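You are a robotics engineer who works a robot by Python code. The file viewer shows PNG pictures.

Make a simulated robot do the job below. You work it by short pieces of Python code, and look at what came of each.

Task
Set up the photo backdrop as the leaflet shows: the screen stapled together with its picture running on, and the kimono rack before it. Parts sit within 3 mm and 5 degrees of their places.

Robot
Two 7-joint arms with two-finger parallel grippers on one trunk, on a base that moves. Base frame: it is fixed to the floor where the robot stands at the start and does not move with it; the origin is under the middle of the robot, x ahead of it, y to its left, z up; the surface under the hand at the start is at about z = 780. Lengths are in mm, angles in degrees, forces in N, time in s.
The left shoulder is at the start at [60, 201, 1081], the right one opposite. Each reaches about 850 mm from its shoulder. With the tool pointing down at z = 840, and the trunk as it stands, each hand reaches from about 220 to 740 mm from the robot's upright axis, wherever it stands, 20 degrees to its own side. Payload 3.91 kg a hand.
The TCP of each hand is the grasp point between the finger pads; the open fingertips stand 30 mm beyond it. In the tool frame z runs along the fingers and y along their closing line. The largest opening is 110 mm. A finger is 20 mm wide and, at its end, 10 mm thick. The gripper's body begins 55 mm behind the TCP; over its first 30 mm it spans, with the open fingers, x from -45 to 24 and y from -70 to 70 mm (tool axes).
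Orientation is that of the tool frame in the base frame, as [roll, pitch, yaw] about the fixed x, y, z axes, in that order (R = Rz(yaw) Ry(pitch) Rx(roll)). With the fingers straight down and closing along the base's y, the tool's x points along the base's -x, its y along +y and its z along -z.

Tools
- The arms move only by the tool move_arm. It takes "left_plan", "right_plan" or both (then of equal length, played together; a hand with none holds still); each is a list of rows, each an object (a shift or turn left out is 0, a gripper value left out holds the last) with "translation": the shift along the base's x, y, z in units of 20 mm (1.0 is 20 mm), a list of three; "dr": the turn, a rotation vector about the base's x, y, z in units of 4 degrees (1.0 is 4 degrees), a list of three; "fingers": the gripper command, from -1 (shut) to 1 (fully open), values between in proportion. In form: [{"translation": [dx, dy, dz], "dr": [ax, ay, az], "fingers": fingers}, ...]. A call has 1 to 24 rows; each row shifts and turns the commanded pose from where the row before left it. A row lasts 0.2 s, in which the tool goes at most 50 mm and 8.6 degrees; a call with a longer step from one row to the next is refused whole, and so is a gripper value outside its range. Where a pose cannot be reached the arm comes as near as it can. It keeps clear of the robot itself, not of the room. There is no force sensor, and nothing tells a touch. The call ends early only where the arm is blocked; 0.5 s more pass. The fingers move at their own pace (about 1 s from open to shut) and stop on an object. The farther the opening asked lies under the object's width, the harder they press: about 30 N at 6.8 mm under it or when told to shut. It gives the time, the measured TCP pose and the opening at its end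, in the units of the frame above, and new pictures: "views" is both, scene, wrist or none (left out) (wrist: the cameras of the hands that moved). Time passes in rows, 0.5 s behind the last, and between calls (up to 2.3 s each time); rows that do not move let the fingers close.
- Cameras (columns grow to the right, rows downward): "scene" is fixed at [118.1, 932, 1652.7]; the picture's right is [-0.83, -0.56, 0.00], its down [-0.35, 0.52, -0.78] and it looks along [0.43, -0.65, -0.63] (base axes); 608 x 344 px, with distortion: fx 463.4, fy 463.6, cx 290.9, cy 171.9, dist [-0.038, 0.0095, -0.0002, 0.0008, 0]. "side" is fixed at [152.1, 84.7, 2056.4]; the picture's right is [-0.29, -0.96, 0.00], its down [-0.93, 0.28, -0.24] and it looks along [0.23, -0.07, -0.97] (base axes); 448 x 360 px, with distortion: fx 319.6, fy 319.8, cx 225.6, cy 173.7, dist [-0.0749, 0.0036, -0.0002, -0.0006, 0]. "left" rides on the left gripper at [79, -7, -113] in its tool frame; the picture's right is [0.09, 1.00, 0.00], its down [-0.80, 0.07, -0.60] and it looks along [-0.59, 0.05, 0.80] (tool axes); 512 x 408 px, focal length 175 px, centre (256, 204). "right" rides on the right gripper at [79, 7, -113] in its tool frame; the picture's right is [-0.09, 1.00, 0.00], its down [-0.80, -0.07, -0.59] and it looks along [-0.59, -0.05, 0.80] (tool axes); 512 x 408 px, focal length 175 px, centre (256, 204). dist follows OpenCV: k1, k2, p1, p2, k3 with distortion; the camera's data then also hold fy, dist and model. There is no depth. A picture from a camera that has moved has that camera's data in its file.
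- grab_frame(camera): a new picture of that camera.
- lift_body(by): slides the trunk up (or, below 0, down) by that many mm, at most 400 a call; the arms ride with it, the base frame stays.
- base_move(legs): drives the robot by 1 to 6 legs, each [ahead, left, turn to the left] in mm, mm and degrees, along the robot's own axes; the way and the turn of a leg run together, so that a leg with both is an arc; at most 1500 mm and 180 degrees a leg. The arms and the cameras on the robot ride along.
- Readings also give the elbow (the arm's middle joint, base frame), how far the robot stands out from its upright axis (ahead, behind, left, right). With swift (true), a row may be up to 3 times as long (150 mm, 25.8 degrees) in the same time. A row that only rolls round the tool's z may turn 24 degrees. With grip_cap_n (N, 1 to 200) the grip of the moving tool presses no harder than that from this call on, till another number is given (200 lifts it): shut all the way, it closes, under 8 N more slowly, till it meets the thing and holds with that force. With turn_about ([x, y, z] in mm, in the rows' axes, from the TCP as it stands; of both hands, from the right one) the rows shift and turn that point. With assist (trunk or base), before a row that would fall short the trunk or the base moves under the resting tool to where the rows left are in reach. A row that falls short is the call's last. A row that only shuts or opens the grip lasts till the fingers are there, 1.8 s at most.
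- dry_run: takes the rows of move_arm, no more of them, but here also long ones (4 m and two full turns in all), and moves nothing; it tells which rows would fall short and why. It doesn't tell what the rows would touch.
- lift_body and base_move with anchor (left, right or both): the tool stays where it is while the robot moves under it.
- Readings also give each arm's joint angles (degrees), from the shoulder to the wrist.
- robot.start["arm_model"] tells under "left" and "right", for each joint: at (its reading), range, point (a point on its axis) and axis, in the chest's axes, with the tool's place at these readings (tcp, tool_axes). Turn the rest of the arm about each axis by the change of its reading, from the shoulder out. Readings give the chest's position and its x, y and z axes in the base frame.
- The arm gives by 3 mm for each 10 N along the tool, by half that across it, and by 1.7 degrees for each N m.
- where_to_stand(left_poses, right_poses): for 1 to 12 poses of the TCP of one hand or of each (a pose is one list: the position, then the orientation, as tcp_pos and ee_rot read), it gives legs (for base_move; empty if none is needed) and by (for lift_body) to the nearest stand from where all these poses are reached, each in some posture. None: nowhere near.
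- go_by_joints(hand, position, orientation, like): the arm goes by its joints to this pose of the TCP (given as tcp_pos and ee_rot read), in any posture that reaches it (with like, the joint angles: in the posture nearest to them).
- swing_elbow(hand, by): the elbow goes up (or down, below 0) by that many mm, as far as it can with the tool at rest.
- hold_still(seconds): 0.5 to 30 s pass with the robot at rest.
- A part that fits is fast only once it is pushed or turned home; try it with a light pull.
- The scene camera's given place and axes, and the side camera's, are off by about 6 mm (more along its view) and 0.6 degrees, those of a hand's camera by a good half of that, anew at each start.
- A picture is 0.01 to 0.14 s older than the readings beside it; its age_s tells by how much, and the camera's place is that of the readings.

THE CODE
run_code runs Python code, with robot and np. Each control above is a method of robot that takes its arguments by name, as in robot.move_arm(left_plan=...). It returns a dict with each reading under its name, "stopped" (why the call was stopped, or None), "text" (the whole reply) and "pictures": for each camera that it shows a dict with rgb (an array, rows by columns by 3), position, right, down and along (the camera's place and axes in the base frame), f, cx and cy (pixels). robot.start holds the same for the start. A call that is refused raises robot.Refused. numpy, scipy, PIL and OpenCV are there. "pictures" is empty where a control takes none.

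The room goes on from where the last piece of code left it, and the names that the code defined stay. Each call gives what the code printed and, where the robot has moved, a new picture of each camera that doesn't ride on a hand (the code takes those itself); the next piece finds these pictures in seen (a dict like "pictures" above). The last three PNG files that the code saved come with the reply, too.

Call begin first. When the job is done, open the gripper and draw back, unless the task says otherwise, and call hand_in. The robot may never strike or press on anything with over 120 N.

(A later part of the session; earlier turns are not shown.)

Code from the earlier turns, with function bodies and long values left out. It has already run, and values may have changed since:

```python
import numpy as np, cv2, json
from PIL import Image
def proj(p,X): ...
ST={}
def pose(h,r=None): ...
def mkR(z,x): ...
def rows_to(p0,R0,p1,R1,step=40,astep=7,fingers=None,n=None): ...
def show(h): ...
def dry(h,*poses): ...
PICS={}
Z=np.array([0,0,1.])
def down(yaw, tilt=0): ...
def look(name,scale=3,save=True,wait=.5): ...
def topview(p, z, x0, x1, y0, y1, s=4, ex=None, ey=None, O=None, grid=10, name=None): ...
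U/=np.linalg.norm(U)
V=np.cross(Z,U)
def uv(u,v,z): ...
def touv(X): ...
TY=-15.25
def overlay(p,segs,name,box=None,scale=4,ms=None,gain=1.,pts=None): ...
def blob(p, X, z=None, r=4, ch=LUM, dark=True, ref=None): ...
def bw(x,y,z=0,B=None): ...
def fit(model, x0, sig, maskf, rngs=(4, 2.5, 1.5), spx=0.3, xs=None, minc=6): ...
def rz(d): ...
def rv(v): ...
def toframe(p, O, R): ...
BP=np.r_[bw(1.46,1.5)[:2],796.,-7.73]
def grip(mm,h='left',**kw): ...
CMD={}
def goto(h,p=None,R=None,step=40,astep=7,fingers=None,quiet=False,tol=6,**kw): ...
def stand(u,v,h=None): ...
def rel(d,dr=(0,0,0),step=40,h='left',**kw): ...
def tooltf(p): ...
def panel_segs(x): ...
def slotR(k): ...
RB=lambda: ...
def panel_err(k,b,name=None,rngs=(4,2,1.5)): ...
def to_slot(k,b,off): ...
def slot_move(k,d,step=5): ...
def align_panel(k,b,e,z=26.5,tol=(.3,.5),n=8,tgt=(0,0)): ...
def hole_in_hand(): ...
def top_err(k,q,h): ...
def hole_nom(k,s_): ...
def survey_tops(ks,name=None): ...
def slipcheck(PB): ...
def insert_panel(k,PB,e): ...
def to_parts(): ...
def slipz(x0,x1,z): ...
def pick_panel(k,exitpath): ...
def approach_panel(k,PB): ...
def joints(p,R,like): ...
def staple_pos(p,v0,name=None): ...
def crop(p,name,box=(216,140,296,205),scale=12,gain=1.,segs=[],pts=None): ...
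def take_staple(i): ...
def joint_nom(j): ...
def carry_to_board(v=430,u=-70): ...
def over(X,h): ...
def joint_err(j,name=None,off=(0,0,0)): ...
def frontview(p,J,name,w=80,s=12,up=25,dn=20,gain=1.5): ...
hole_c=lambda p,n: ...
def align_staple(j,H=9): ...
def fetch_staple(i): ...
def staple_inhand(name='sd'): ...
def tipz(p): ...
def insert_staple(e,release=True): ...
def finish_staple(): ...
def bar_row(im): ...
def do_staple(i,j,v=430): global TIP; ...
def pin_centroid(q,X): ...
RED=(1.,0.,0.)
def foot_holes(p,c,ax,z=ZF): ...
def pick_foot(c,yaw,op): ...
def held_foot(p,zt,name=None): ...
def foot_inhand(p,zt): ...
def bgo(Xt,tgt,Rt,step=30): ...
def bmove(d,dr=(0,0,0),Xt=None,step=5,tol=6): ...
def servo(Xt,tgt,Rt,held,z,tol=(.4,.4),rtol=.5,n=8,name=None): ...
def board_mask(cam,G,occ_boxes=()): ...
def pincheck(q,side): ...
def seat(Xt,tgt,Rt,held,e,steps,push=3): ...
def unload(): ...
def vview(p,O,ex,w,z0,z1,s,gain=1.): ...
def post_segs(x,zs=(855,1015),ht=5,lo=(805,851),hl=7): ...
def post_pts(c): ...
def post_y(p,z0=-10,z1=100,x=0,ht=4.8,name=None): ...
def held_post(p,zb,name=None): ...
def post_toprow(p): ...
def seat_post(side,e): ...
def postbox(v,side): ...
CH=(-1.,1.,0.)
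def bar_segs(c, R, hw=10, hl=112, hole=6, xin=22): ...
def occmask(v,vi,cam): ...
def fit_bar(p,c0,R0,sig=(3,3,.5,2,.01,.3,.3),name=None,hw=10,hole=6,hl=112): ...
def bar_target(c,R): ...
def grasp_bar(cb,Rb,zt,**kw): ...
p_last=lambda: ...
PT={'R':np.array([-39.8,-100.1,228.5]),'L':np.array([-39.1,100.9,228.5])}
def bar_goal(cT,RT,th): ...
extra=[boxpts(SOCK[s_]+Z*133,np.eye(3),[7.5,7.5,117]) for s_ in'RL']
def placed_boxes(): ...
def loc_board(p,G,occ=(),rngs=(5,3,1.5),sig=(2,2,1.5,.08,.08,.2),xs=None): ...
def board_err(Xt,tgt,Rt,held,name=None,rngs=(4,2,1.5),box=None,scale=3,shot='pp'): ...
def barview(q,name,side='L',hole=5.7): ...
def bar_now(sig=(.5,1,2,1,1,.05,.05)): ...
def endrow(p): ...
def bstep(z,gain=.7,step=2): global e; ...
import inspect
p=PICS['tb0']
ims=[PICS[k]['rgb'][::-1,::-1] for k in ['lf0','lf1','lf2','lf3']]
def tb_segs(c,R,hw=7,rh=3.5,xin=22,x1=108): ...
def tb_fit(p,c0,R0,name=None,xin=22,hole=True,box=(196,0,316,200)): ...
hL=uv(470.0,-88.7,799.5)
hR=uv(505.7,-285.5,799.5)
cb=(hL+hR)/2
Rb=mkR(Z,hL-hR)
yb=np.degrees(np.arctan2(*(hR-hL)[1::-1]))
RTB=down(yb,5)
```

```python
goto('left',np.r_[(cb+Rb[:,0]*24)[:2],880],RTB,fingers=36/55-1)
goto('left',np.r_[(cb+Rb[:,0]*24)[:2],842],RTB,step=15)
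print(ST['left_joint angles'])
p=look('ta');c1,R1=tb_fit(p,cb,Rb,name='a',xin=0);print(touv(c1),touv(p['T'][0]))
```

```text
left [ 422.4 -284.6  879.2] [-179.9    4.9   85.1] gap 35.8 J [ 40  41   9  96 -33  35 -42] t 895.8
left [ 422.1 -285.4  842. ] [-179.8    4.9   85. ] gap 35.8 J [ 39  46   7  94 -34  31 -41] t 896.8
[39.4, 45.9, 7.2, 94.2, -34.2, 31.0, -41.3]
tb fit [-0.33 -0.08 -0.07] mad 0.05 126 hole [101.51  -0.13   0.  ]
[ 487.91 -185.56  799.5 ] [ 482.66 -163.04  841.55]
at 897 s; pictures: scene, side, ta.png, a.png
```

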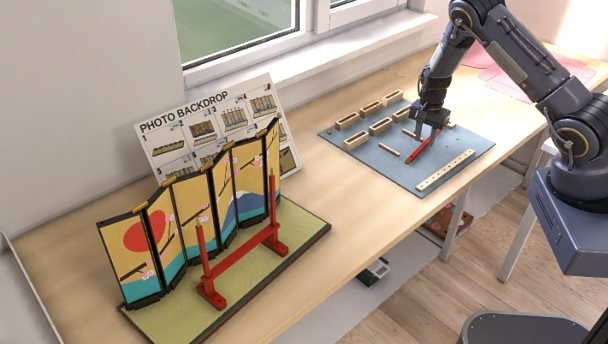

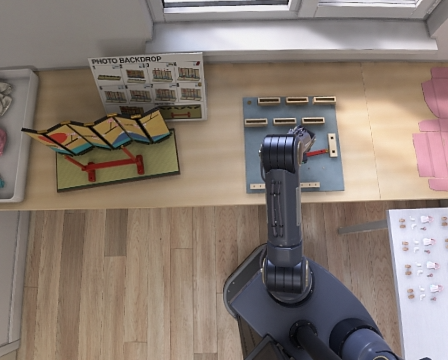

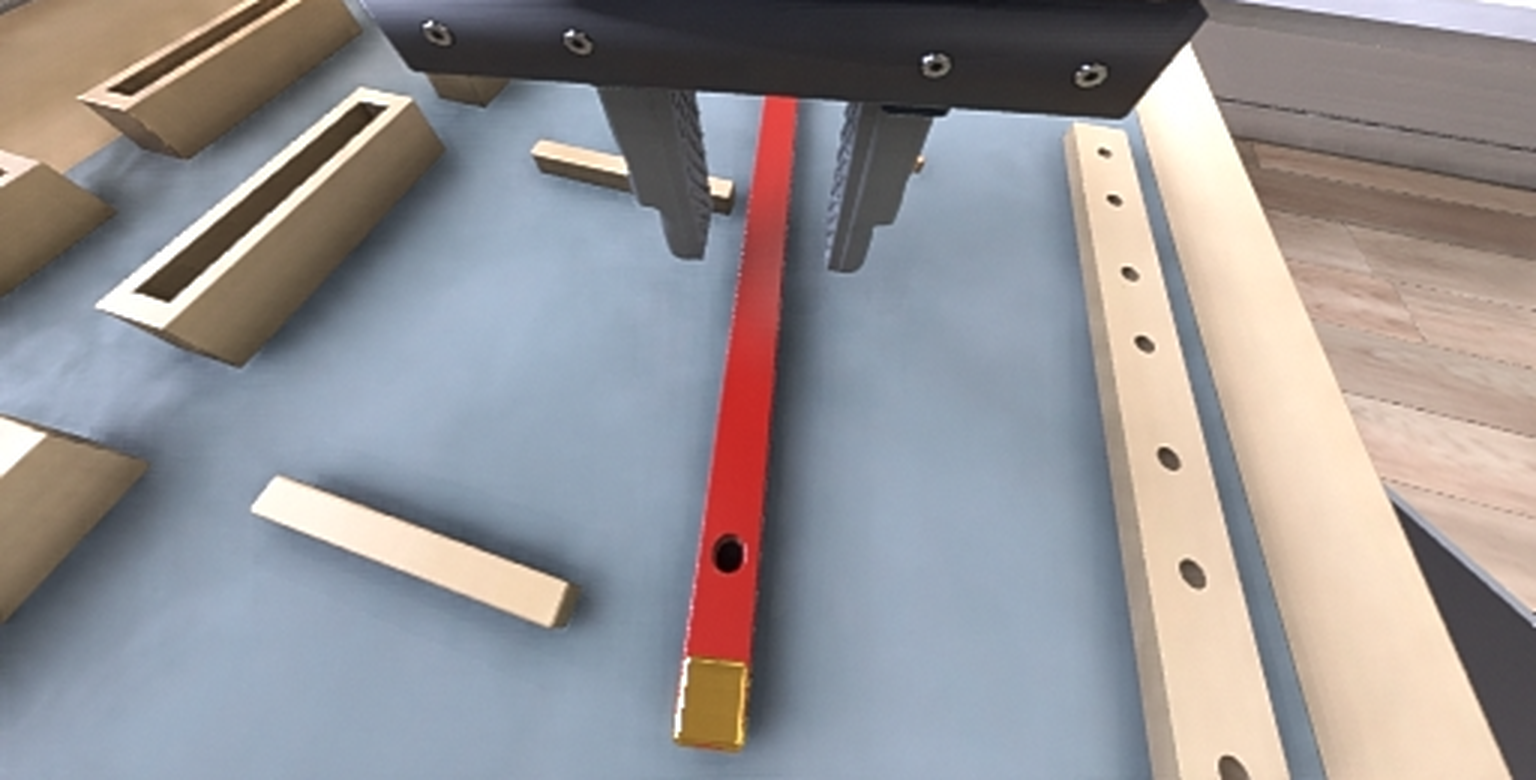

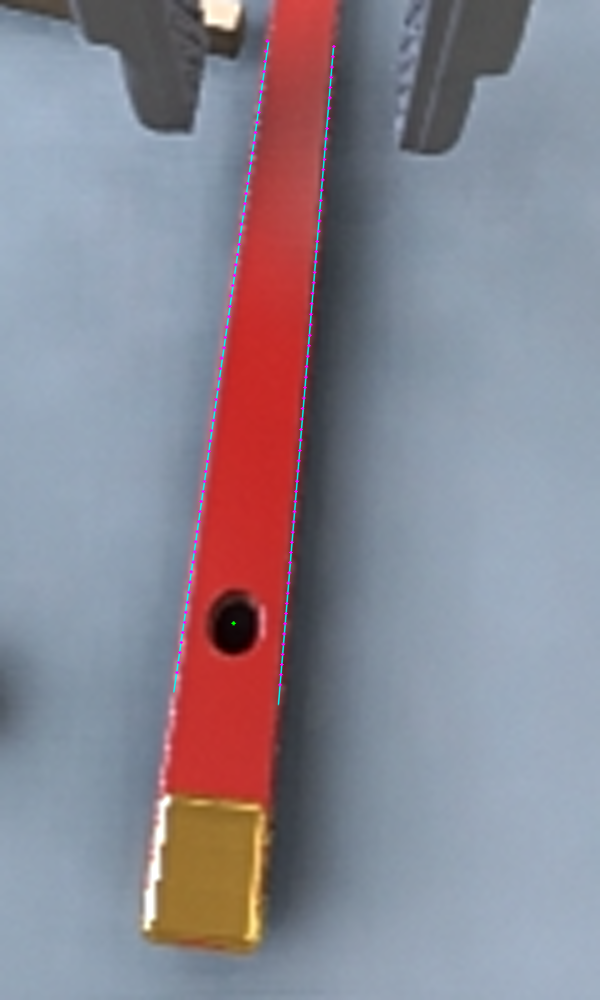

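```python
def tb_grasp(cb,Rb,off,zt=799.5):
    for i in range(4):
        d=cb+Rb[:,0]*(2.2+off);d[2]=819.9;d=d-p_last()['T'][0]
        if i>0 and abs(d@Rb[:,1])<.8 and abs(d[2])<.6 and abs(d@Rb[:,0])<1.: break
        rel(d*(1 if i==0 else .8),step=6);p=look('la',save=False);cb,Rb=tb_fit(p,np.r_[cb[:2],zt],Rb);print(touv(cb),touv(p['T'][0]))
    grip(0);p=look('lb',save=False);cb,Rb=tb_fit(p,np.r_[cb[:2],zt],Rb,name='a');t,R=p['T']
    return R.T@(cb-t),R.T@Rb
PICS['la']=PICS['ta']
cT,RT=tb_grasp(c1,R1,21);print(cT,RT)
```

```text
tb fit [ 0.96 -0.14 -0.15] mad 0.06 124 hole [99.48 -0.08  0.  ]
[ 487.06 -186.24  799.5 ] [ 483.9  -163.86  819.35]
tb fit [ 0.38  0.   -0.14] mad 0.07 121 hole [99.98 -0.06  0.  ]
[ 486.69 -186.33  799.5 ] [ 482.84 -163.55  819.81]
gap 12.9
tb fit [ 0.16  0.27 -0.15] mad 0.04 108 hole [99.52 -0.08  0.  ]
[-20.91  -0.17  22.38] [[ 1.    0.   -0.09]
 [ 0.   -1.   -0.  ]
 [-0.09  0.   -1.  ]]
at 901 s; pictures: scene, side, a.png
```

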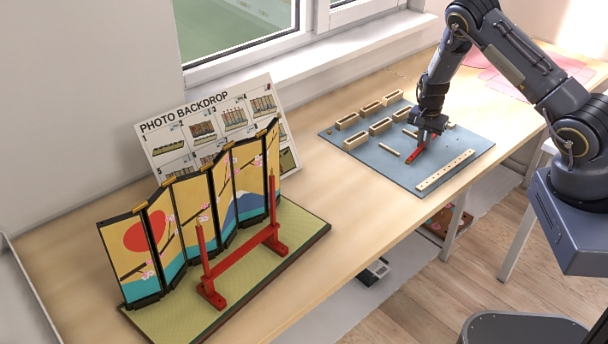

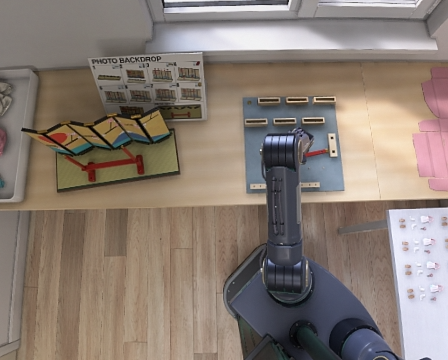

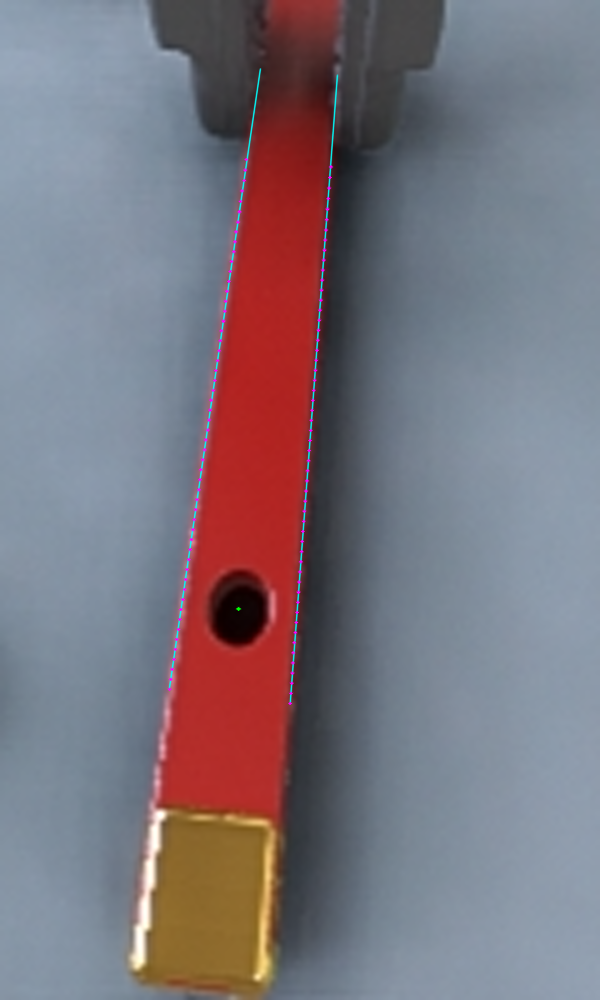

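```python
z0=CMD['left'][0][2]
rel(Z*5-U*3+V*4,step=5)
p=look('tl',save=False);crop(p,'b',box=(196,0,316,200),scale=5)
RT2=down(TY-90,5)
goto('left',uv(468,-150+23,z0+5),RT2,step=10,astep=3)
goto('left',uv(468,-150+23,z0+.3),RT2,step=3)
grip(36)
p=look('la');c1,R1=tb_fit(p,uv(468,-150,799.5),mkR(Z,V),name='a');print(touv(c1),touv(p['T'][0]))
```

```text
left [ 416.8 -245.9  825.2] [-179.9    5.    74.7] gap 12.9 J [ 46  46   9  98 -38  28 -53] t 904.2
left [ 416.7 -246.8  820.2] [-179.9    4.9   74.7] gap 12.9 J [ 46  46   9  97 -38  28 -53] t 904.9
gap 36.0
tb fit [ 1.14  0.01 -0.11] mad 0.06 124 hole [99.   -0.07  0.  ]
[ 466.86 -151.    799.5 ] [ 467.05 -128.29  820.93]
at 906 s; pictures: scene, side, b.png, la.png, a.png
```

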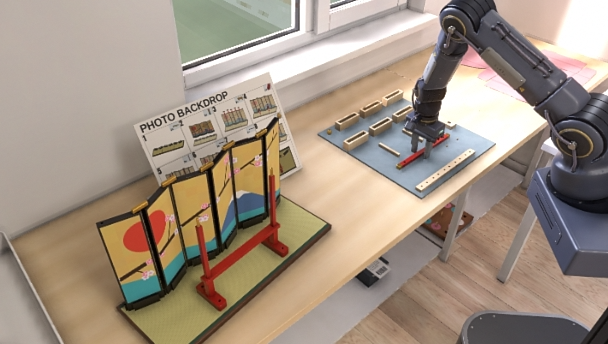

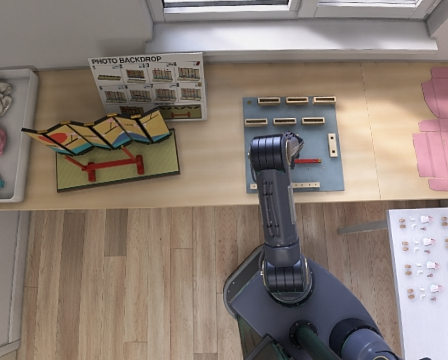

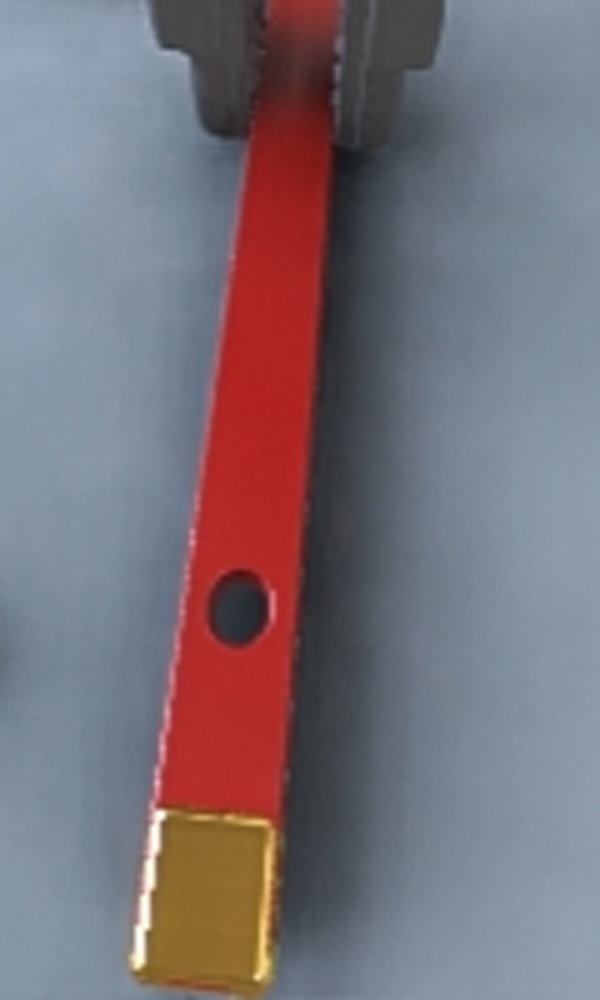

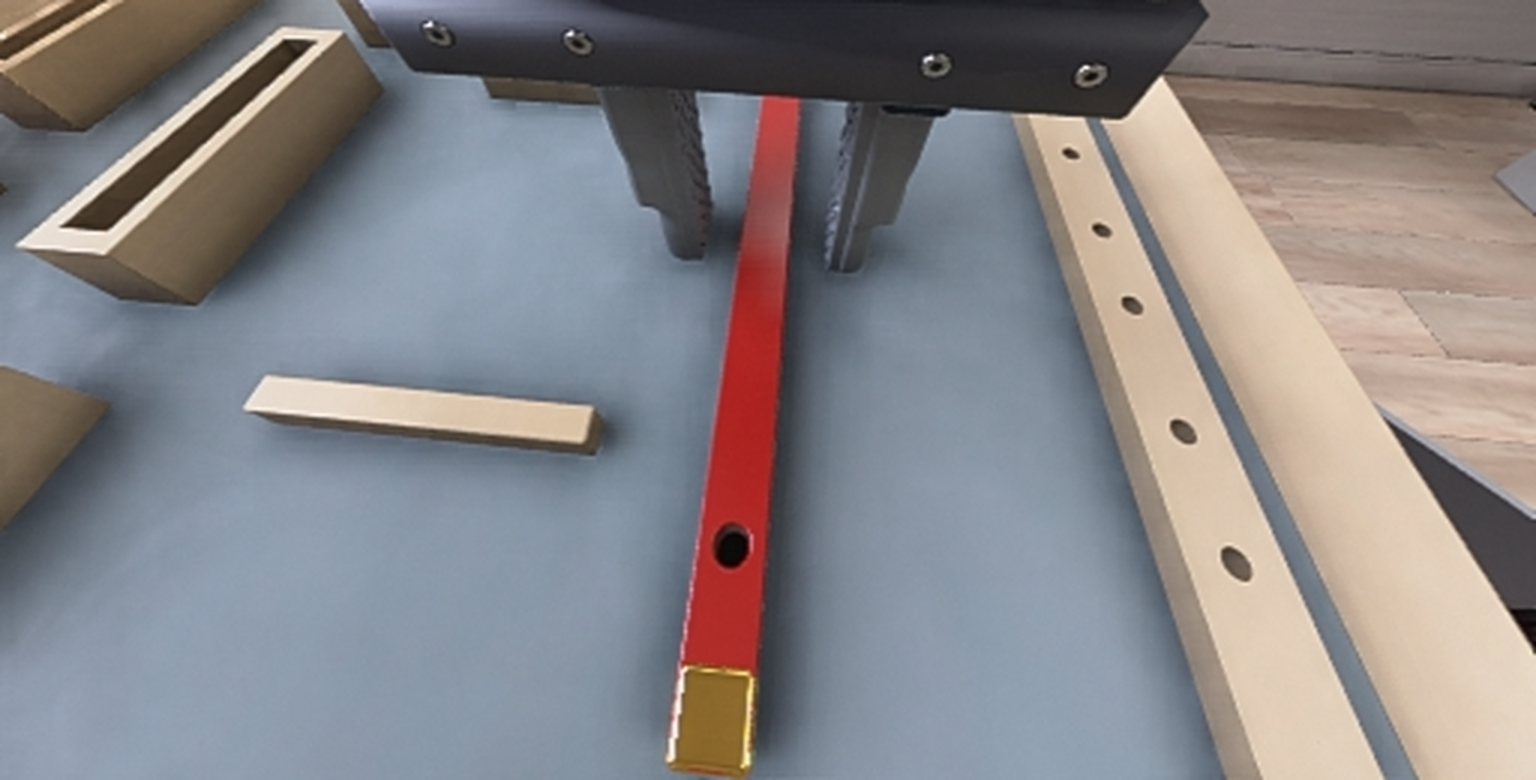

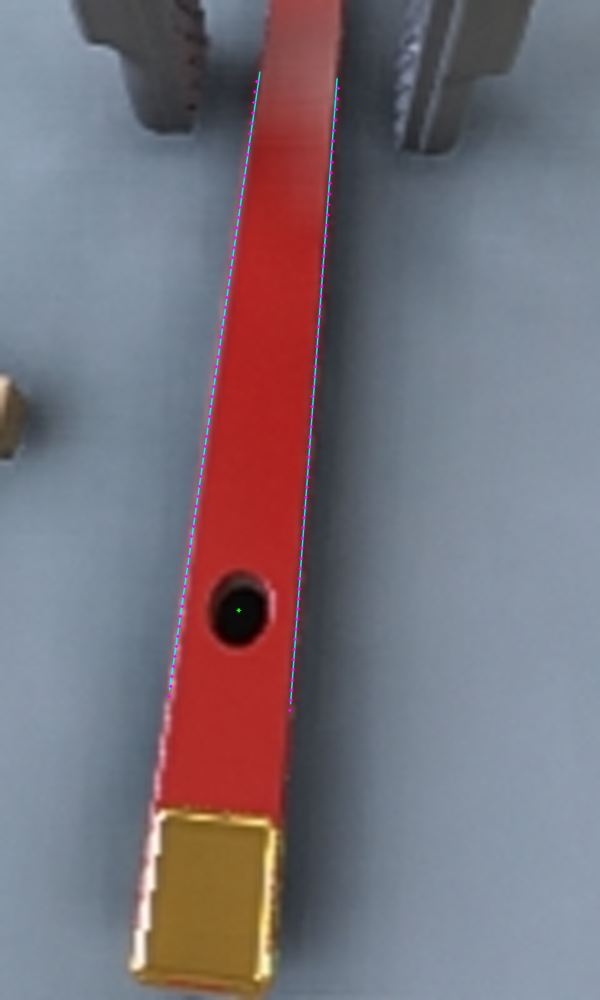

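```python
rel(-V*20+Z*2,step=10);p=look('la',save=False);c1,R1=tb_fit(p,c1,R1)
cT,RT=tb_grasp(c1,R1,0);print(cT,RT);cT0,RT0=cT.copy(),RT.copy()
rel(Z*12,step=4);rel(Z*40,step=12)
p=look('tl',save=False);PICS['tl0']=p;crop(p,'b',box=(196,0,316,200),scale=5)
```

```text
tb fit [ 0.62  0.06 -0.14] mad 0.06 152 hole [101.03  -0.13   0.  ]
tb fit [-1.44  0.08 -0.16] mad 0.06 156 hole [99.83 -0.12  0.  ]
[ 467.68 -150.14  799.5 ] [ 467.54 -147.82  819.83]
gap 12.9
tb fit [ 0.25 -0.01 -0.16] mad 0.06 156 hole [100.05  -0.09   0.  ]
[-0.86 -0.09 20.58] [[ 1.   -0.   -0.09]
 [-0.   -1.   -0.  ]
 [-0.09  0.   -1.  ]]
at 913 s; pictures: scene, side, a.png, b.png
```

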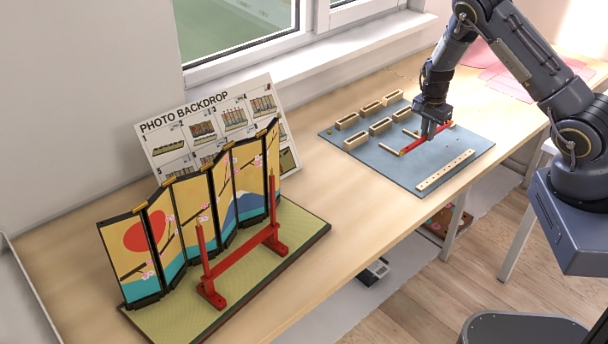

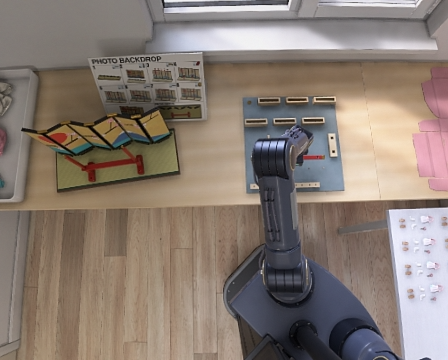

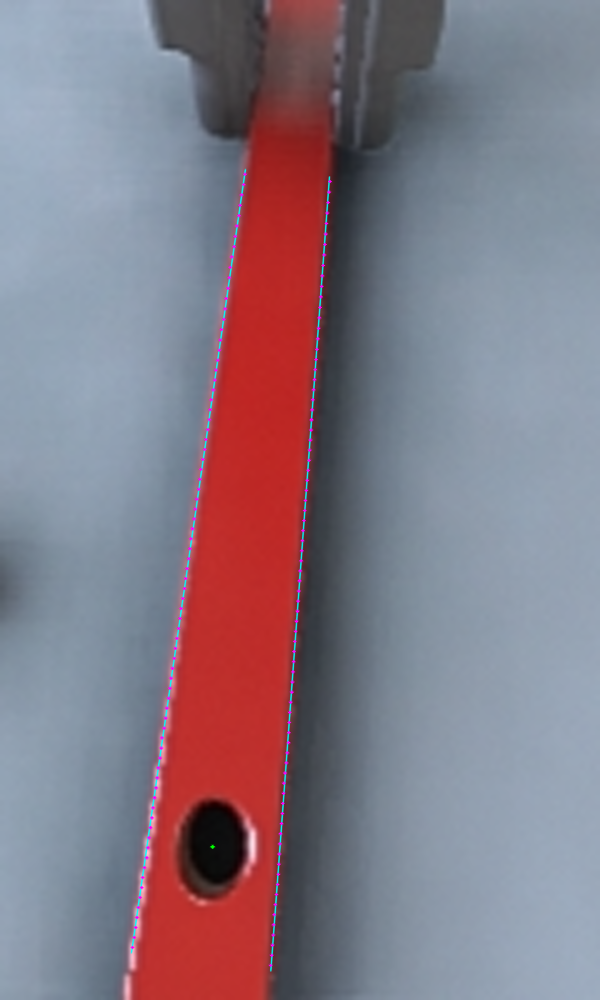

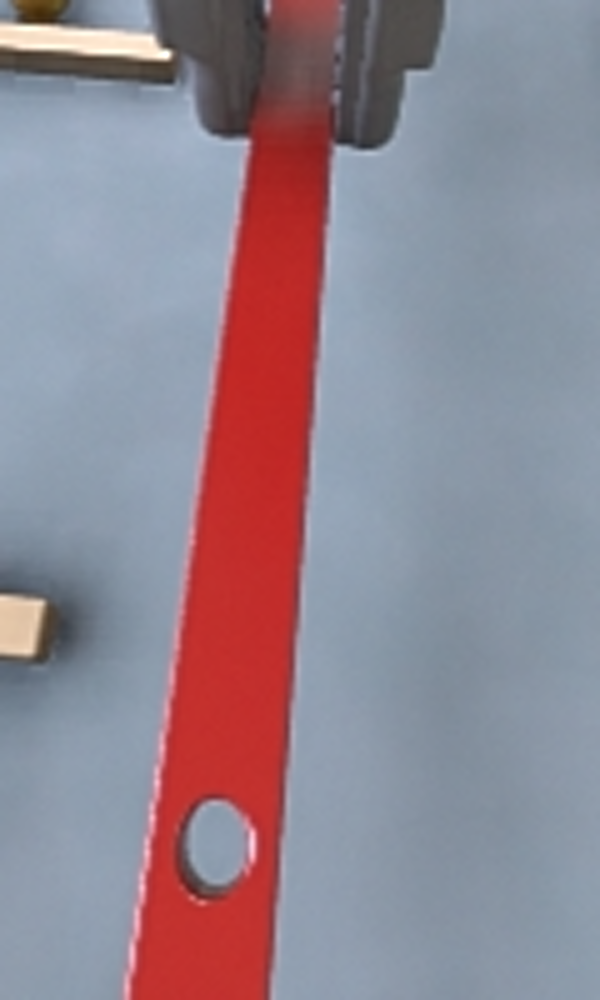

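```python
RT3=down(BP[3]-90,5)
r=robot.dry_run(left_plan=rows_to(*pose('left'),uv(440,-40,1115),RT3,n=6)+rows_to(uv(440,-40,1115),RT3,uv(463,-9,1080),RT3,n=2)+rows_to(uv(463,-9,1080),RT3,uv(463,-9,1050),RT3,n=2));print(r['text'])
if 'every row is in reach' in r['text']:
    goto('left',uv(440,-40,1115),RT3,step=25)
    p=look('tl',save=False);crop(p,'b',box=(196,0,316,200),scale=5)
```

```text
every row is in reach
left [ 411.5 -156.2 1115.4] [180.    5.2  82.2] gap 12.9 J [ 56   3  17  99 -12  64 -73] t 915.5
at 916 s; pictures: scene, side, b.png
```

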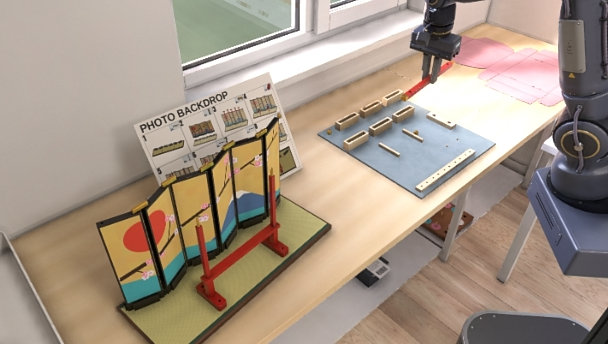

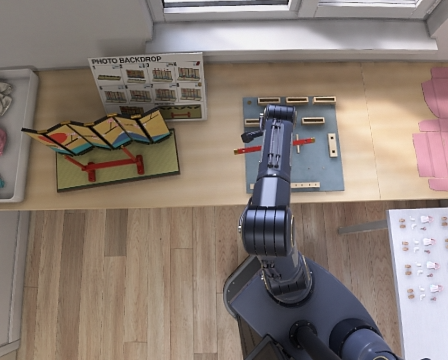

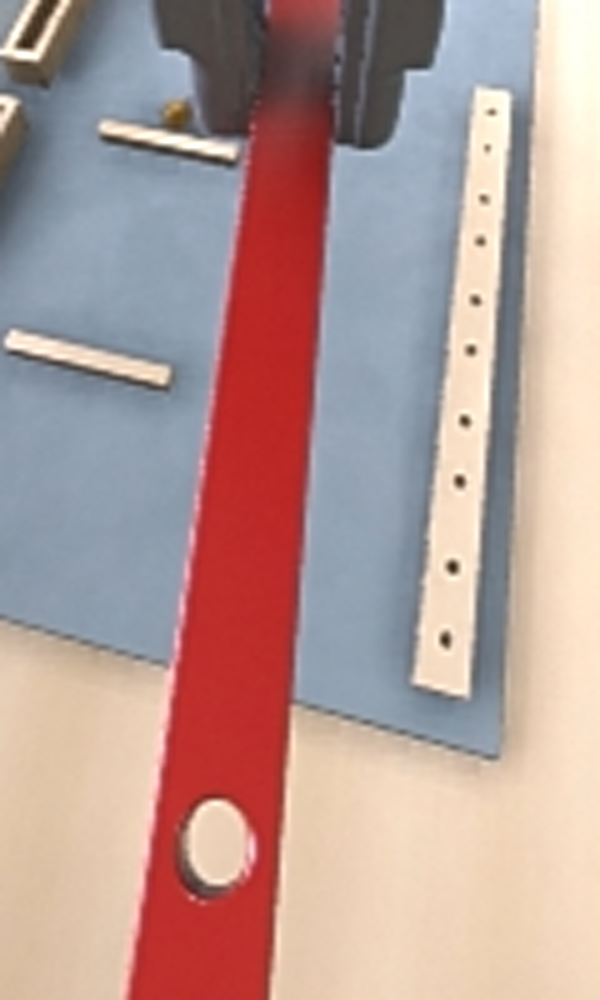

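```python
stand(-140,430,-45)
show('left');print(touv(pose('left')[0]))
p=look('tc');crop(p,'b',box=(196,0,316,200),scale=5)
```

```text
stand [-139.31  419.12] -46.4 tcp [ 424.03  515.64 1114.8 ]
left [ 544.7  386.  1114.8] [-179.9    5.    81.9] gap 12.9 J [ 56   3  17  99 -13  64 -72] t 919.3
[ 424.03  515.64 1114.8 ]
at 920 s; pictures: scene, side, tc.png, b.png
```

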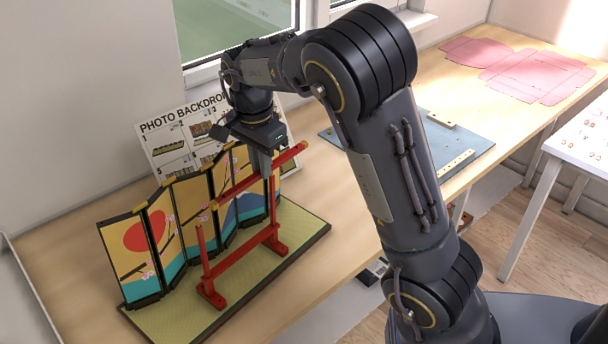

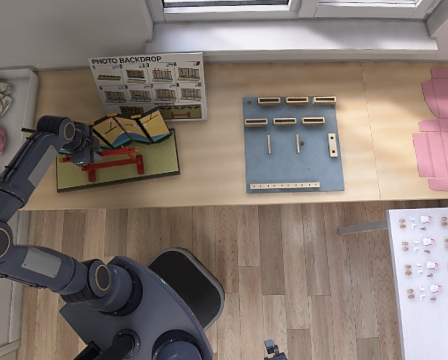

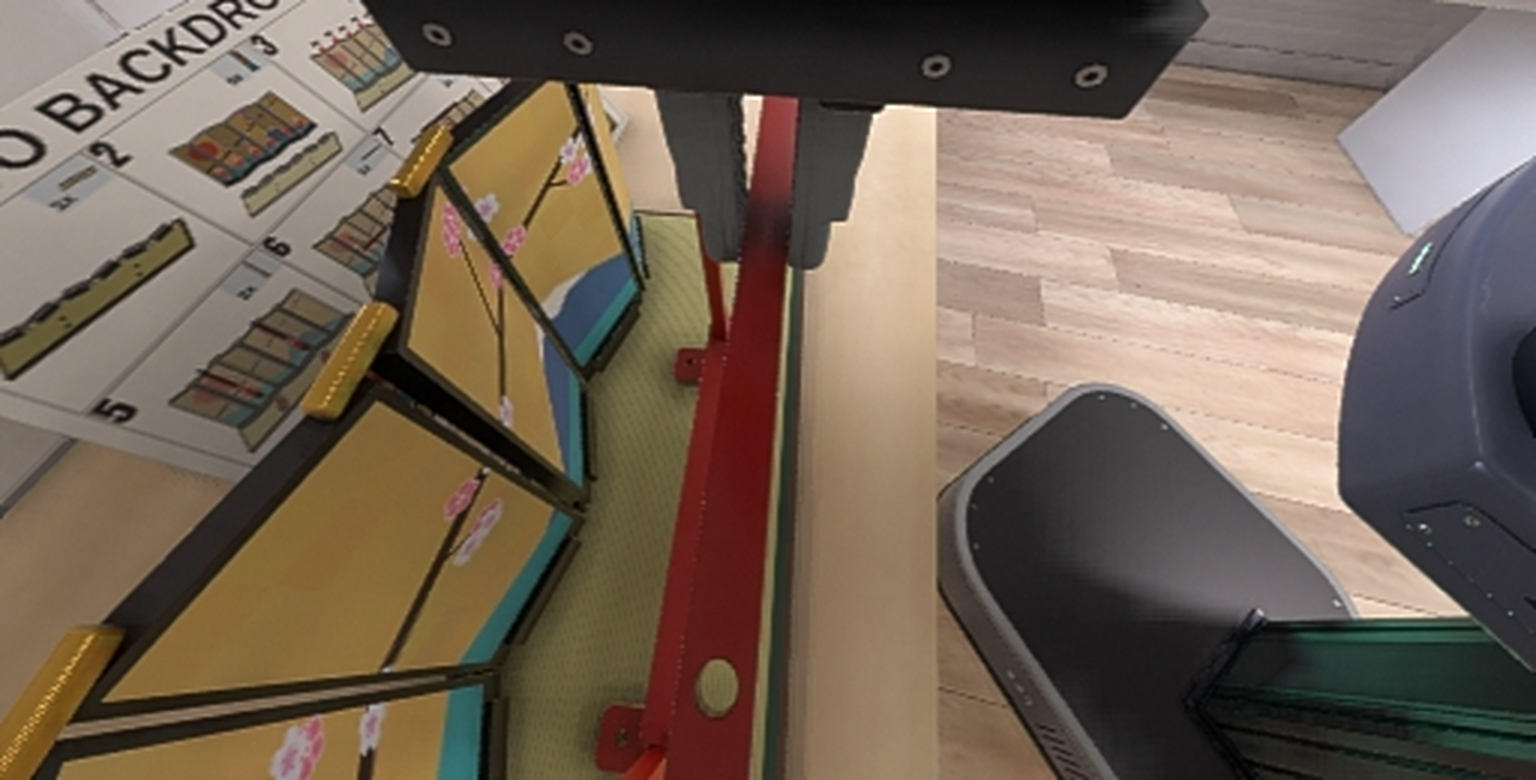

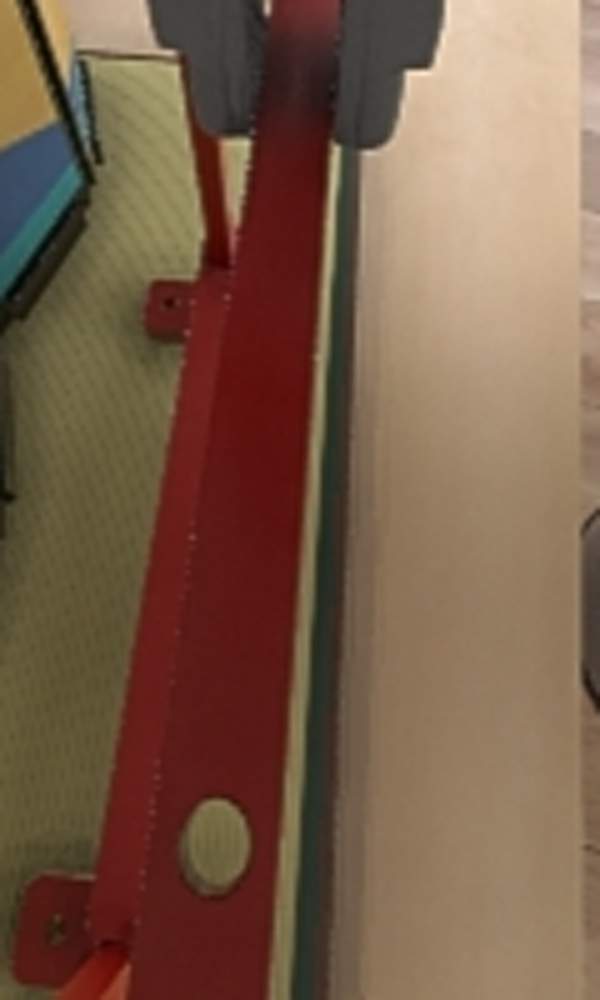

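```python
HB=[(cT+RT@[0,0,-6],(130,8,6),RT)]
Rt5=RB().T@RT3
QS={}
for nm,pos in (('u0',(-120,0,335)),('u1',(15,0,335))):
    goto('left',bw(*pos),RT3,step=25,quiet=True)
    e,er,q,inf=board_err(np.zeros(3),np.array(pos,float),Rt5,HB,name=nm,shot=nm);QS[nm]=q
ims=[]
for nm,q in QS.items():
    row=[]
    for s_ in 'LR':
        c=np.round(proj(q,PT[s_]+Z*20)[0]).astype(int);y0=max(0,c[1]-15)
        row.append(overlay(q,[],None,box=(c[0]-15,y0,c[0]+15,y0+30),scale=16,gain=1.4,pts=[PT[s_]+Z*20,PT[s_]]))
    ims.append(np.hstack(row))
Image.fromarray(np.vstack(ims)).save('a.png')
```

```text
err [0.48 0.68 2.38] rot [-0.02 -0.07 -0.06] | corr [ 0.44 -1.27  0.8  -0.03 -0.01 -0.1 ] n 87 mad 0.09 cmd-pos z -1.5
err [2.33 2.92 1.06] rot [-0.06  0.01  0.04] | corr [ 0.13  0.11  0.51 -0.01  0.   -0.07] n 98 mad 0.13 cmd-pos z -0.5
at 924 s; pictures: scene, side, u0.png, u1.png, a.png
```

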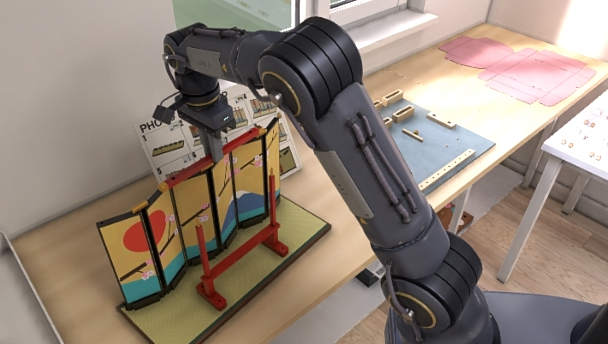

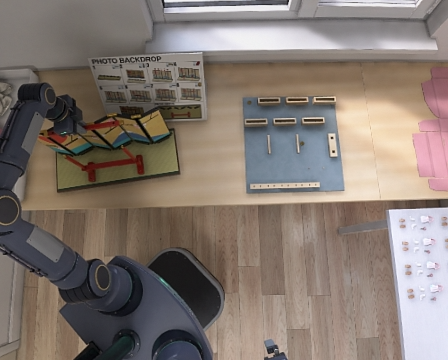

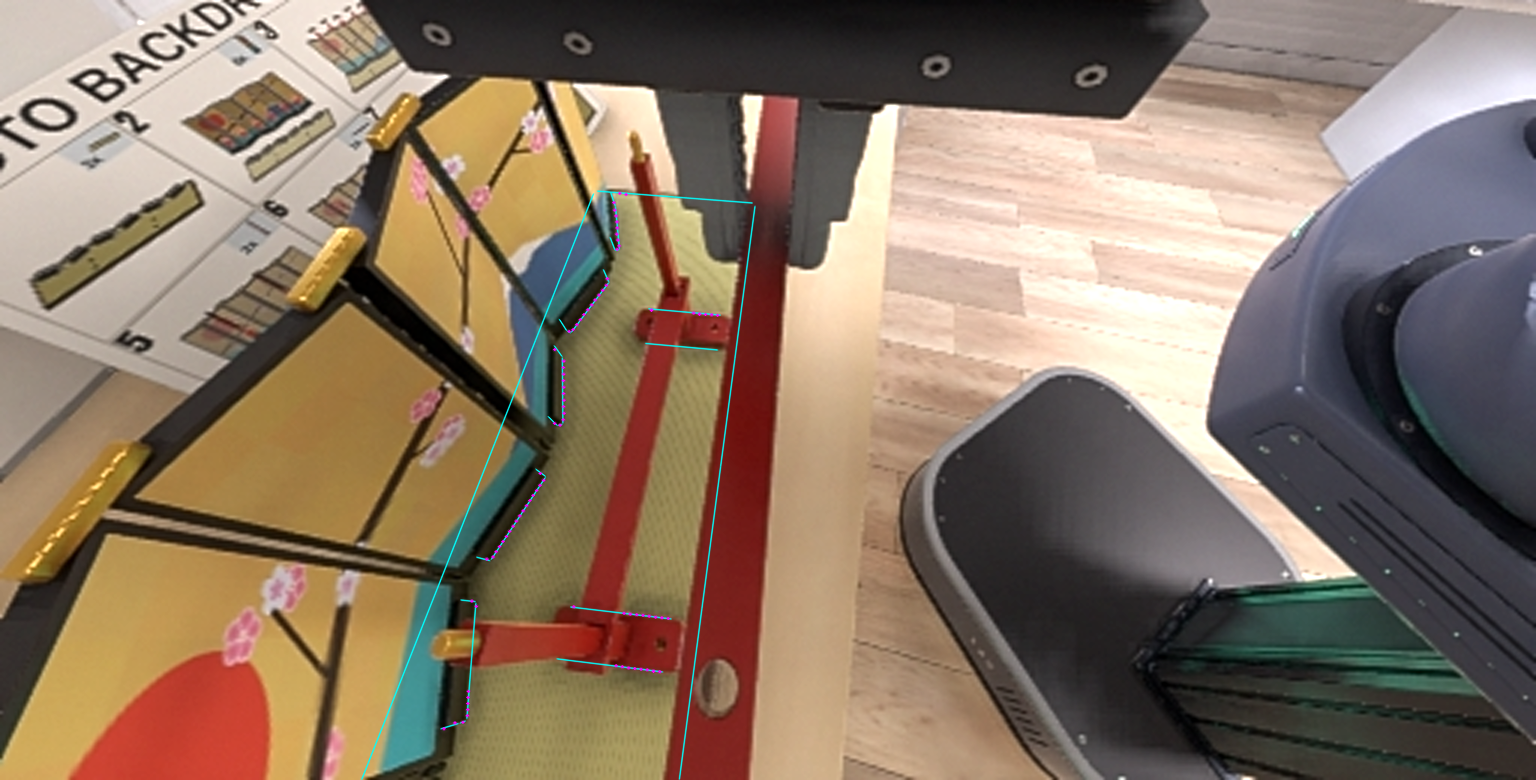

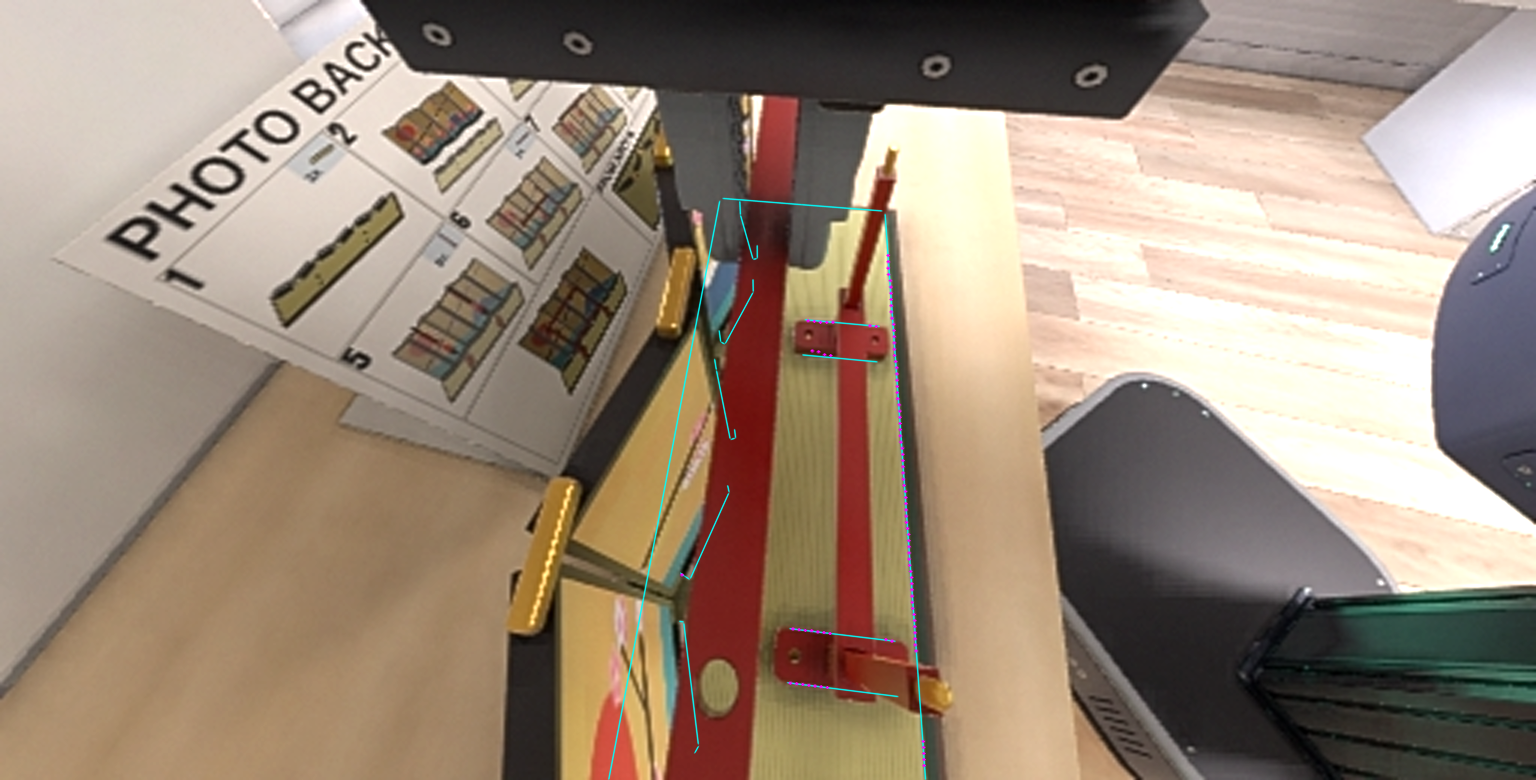

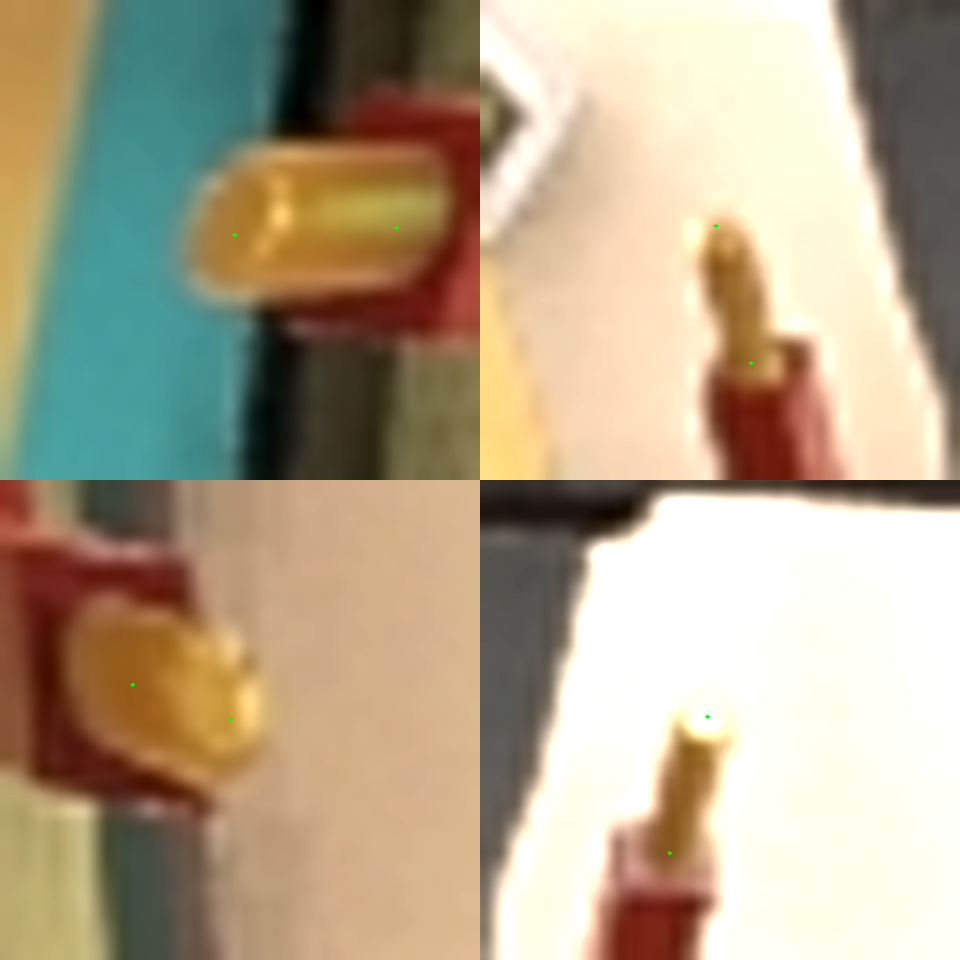

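```python
PT['L']=np.array([-39.45,100.35,228.5])
def tb_inhand(p,ch=CH):
    q=tooltf(p)
    def pose_(v): return cT0+RT0@[0,v[0],v[2]],RT0@rv([0,v[3],v[1]])
    f=lambda v:[(q,[(a,b,n,ch) for a,b,n,_ in tb_segs(*pose_(v),hw=6.84,xin=16,x1=110)])]
    v,inf=fit(f,np.zeros(4),(1,1,3,2),occmask,(3,1.5,1.2),spx=.25)
    print('in hand dy,yaw,dz,pitch',v,'sd',inf['sd'],'mad %.2f'%inf['mad'],inf['n']);return v
for k in ['lb','tl0','tl','tc','u0','u1']: tb_inhand(PICS[k])
XB,RBt=bar_goal(cT,RT,11.5);MID=(PT['L']+PT['R'])/2*[1,1,0];print(XB,MID)
bgo(XB,MID+Z*275,RBt,step=15)
e=servo(XB,MID,RBt,HB,260,tol=(.5,.5),rtol=.2)
tb_inhand(PICS['pp'])
def pinview(q,name=None,s=14):
    c=np.round(proj(q,q['T'][0]+q['T'][1]@(cT+RT@[100,0,0]))[0]).astype(int);y0=max(0,c[1]-22)
    im=overlay(q,[],name,box=(c[0]-22,y0,c[0]+22,y0+44),scale=s,gain=1.5,pts=[PT['L']+Z*20]);return im
e,er,q,inf=board_err(XB,MID,RBt,HB,name='a');pinview(q,'b',20)
```

```text
in hand dy,yaw,dz,pitch [ 0.09 -0.06  1.77  1.33] sd [0.06 0.04 0.73 0.51] mad 0.05 164
in hand dy,yaw,dz,pitch [-0.23  0.05 -2.91 -0.63] sd [0.05 0.04 0.73 0.51] mad 0.04 163
in hand dy,yaw,dz,pitch [-0.1  -0.07 -0.11  2.43] sd [0.06 0.04 0.76 0.53] mad 0.11 163
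in hand dy,yaw,dz,pitch [-0.03  0.01 -8.51  1.59] sd [0.06 0.05 1.19 1.93] mad 0.13 85
in hand dy,yaw,dz,pitch [ -0.65   0.34 -11.98  -4.64] sd [0.06 0.04 0.87 0.59] mad 0.08 148
in hand dy,yaw,dz,pitch [-0.17  0.13 -4.33 -1.15] sd [0.06 0.04 0.83 0.59] mad 0.20 161
[ 0.12 -0.05 32.04] [-39.7    0.12   0.  ]
err [  0.09   1.8  277.36] rot [ 0.23  0.07 -0.38] | corr [ 0.27 -0.28  1.03  0.02 -0.01 -0.17] n 162 mad 0.09 cmd-pos z -1.4
err [ -0.35  -0.75 259.54] rot [-0.11 -0.26  0.26] | corr [-0.14 -0.63  1.4   0.01 -0.01  0.04] n 168 mad 0.10 cmd-pos z -0.5
err [  0.77  -0.29 259.72] rot [-0.49  0.12  0.19] | corr [ 0.32  0.06  0.57 -0.   -0.01 -0.06] n 166 mad 0.12 cmd-pos z -1.1
err [  0.23  -0.15 259.96] rot [ 0.32  0.22 -0.2 ] | corr [ 0.66 -1.09  0.56  0.01 -0.01  0.07] n 166 mad 0.09 cmd-pos z -1.2
err [ -0.94   0.37 259.52] rot [-0.07 -0.14  0.2 ] | corr [-0.17 -0.97  0.83  0.01  0.   -0.07] n 166 mad 0.14 cmd-pos z -0.5
err [  0.25   0.39 259.26] rot [-0.06 -0.15 -0.26] | corr [-0.35 -1.12  0.1  -0.    0.   -0.01] n 166 mad 0.05 cmd-pos z -0.6
err [ -0.08   0.3  260.05] rot [-0.22  0.06 -0.17] | corr [ 0.01 -0.76  1.38 -0.02 -0.01 -0.21] n 165 mad 0.05 cmd-pos z 0.5
err [ -0.08   0.26 260.05] rot [-0.22  0.06 -0.18] | corr [ 0.01 -0.74  1.39 -0.02 -0.01 -0.21] n 166 mad 0.05 cmd-pos z 0.5
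Traceback (most recent call last):
  File "code110", line 11, in <module>
    e=servo(XB,MID,RBt,HB,260,tol=(.5,.5),rtol=.2)
  File "code71", line 30, in servo
    raise RuntimeError('no convergence')
RuntimeError: no convergence
at 934 s; pictures: scene, side
```

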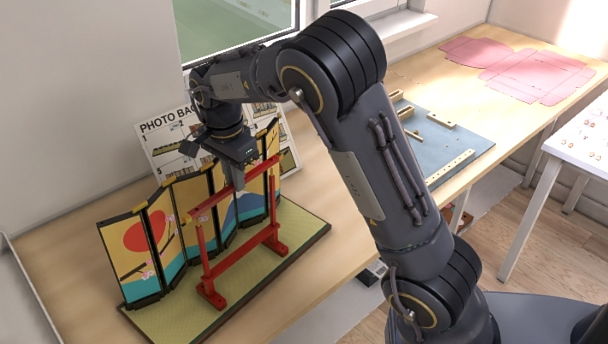

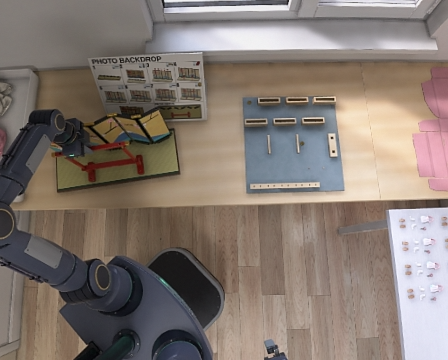

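```python
def pinview(q,name=None,s=14):
    c=np.round(proj(q,q['T'][0]+q['T'][1]@(cT+RT@[100,0,0]))[0]).astype(int);y0=max(0,c[1]-22)
    im=overlay(q,[],name,box=(c[0]-22,y0,c[0]+22,y0+44),scale=s,gain=1.5,pts=[PT['L']+Z*20]);return im
e,er,q,inf=board_err(XB,MID,RBt,HB,name='a')
q0=toframe(PICS['tl0'],BP[:3],rz(BP[3]))
Image.fromarray(np.hstack([pinview(q,None,16),pinview(q0,None,16)])).save('b.png')
sc=seen['scene'];t,R=pose('left')
def scview(sc,name,box=(160,110,320,270)):
    t,R=pose('left');P=lambda a,b,c:t+R@(cT+RT@[a,b,c])
    im=cv2.resize(sc['rgb'][box[1]:box[3],box[0]:box[2]],None,fx=6,fy=6,interpolation=cv2.INTER_CUBIC)
    for q_ in proj(sc,[P(129,0,0),P(-129,0,0),bw(*PT['L']),bw(*PT['R'])]):
        cv2.circle(im,tuple(np.round((q_-box[:2]+.5)*6).astype(int).tolist()),3,(0,255,0),-1)
    Image.fromarray(im).save(name+'.png')
scview(sc,'c')
```

```text
err [ -0.01  -0.51 260.43] rot [0.12 0.41 0.43] | corr [-0.54 -0.07  0.95  0.02 -0.   -0.09] n 163 mad 0.12 cmd-pos z -0.4
at 934 s; pictures: scene, side, a.png, b.png, c.png
```

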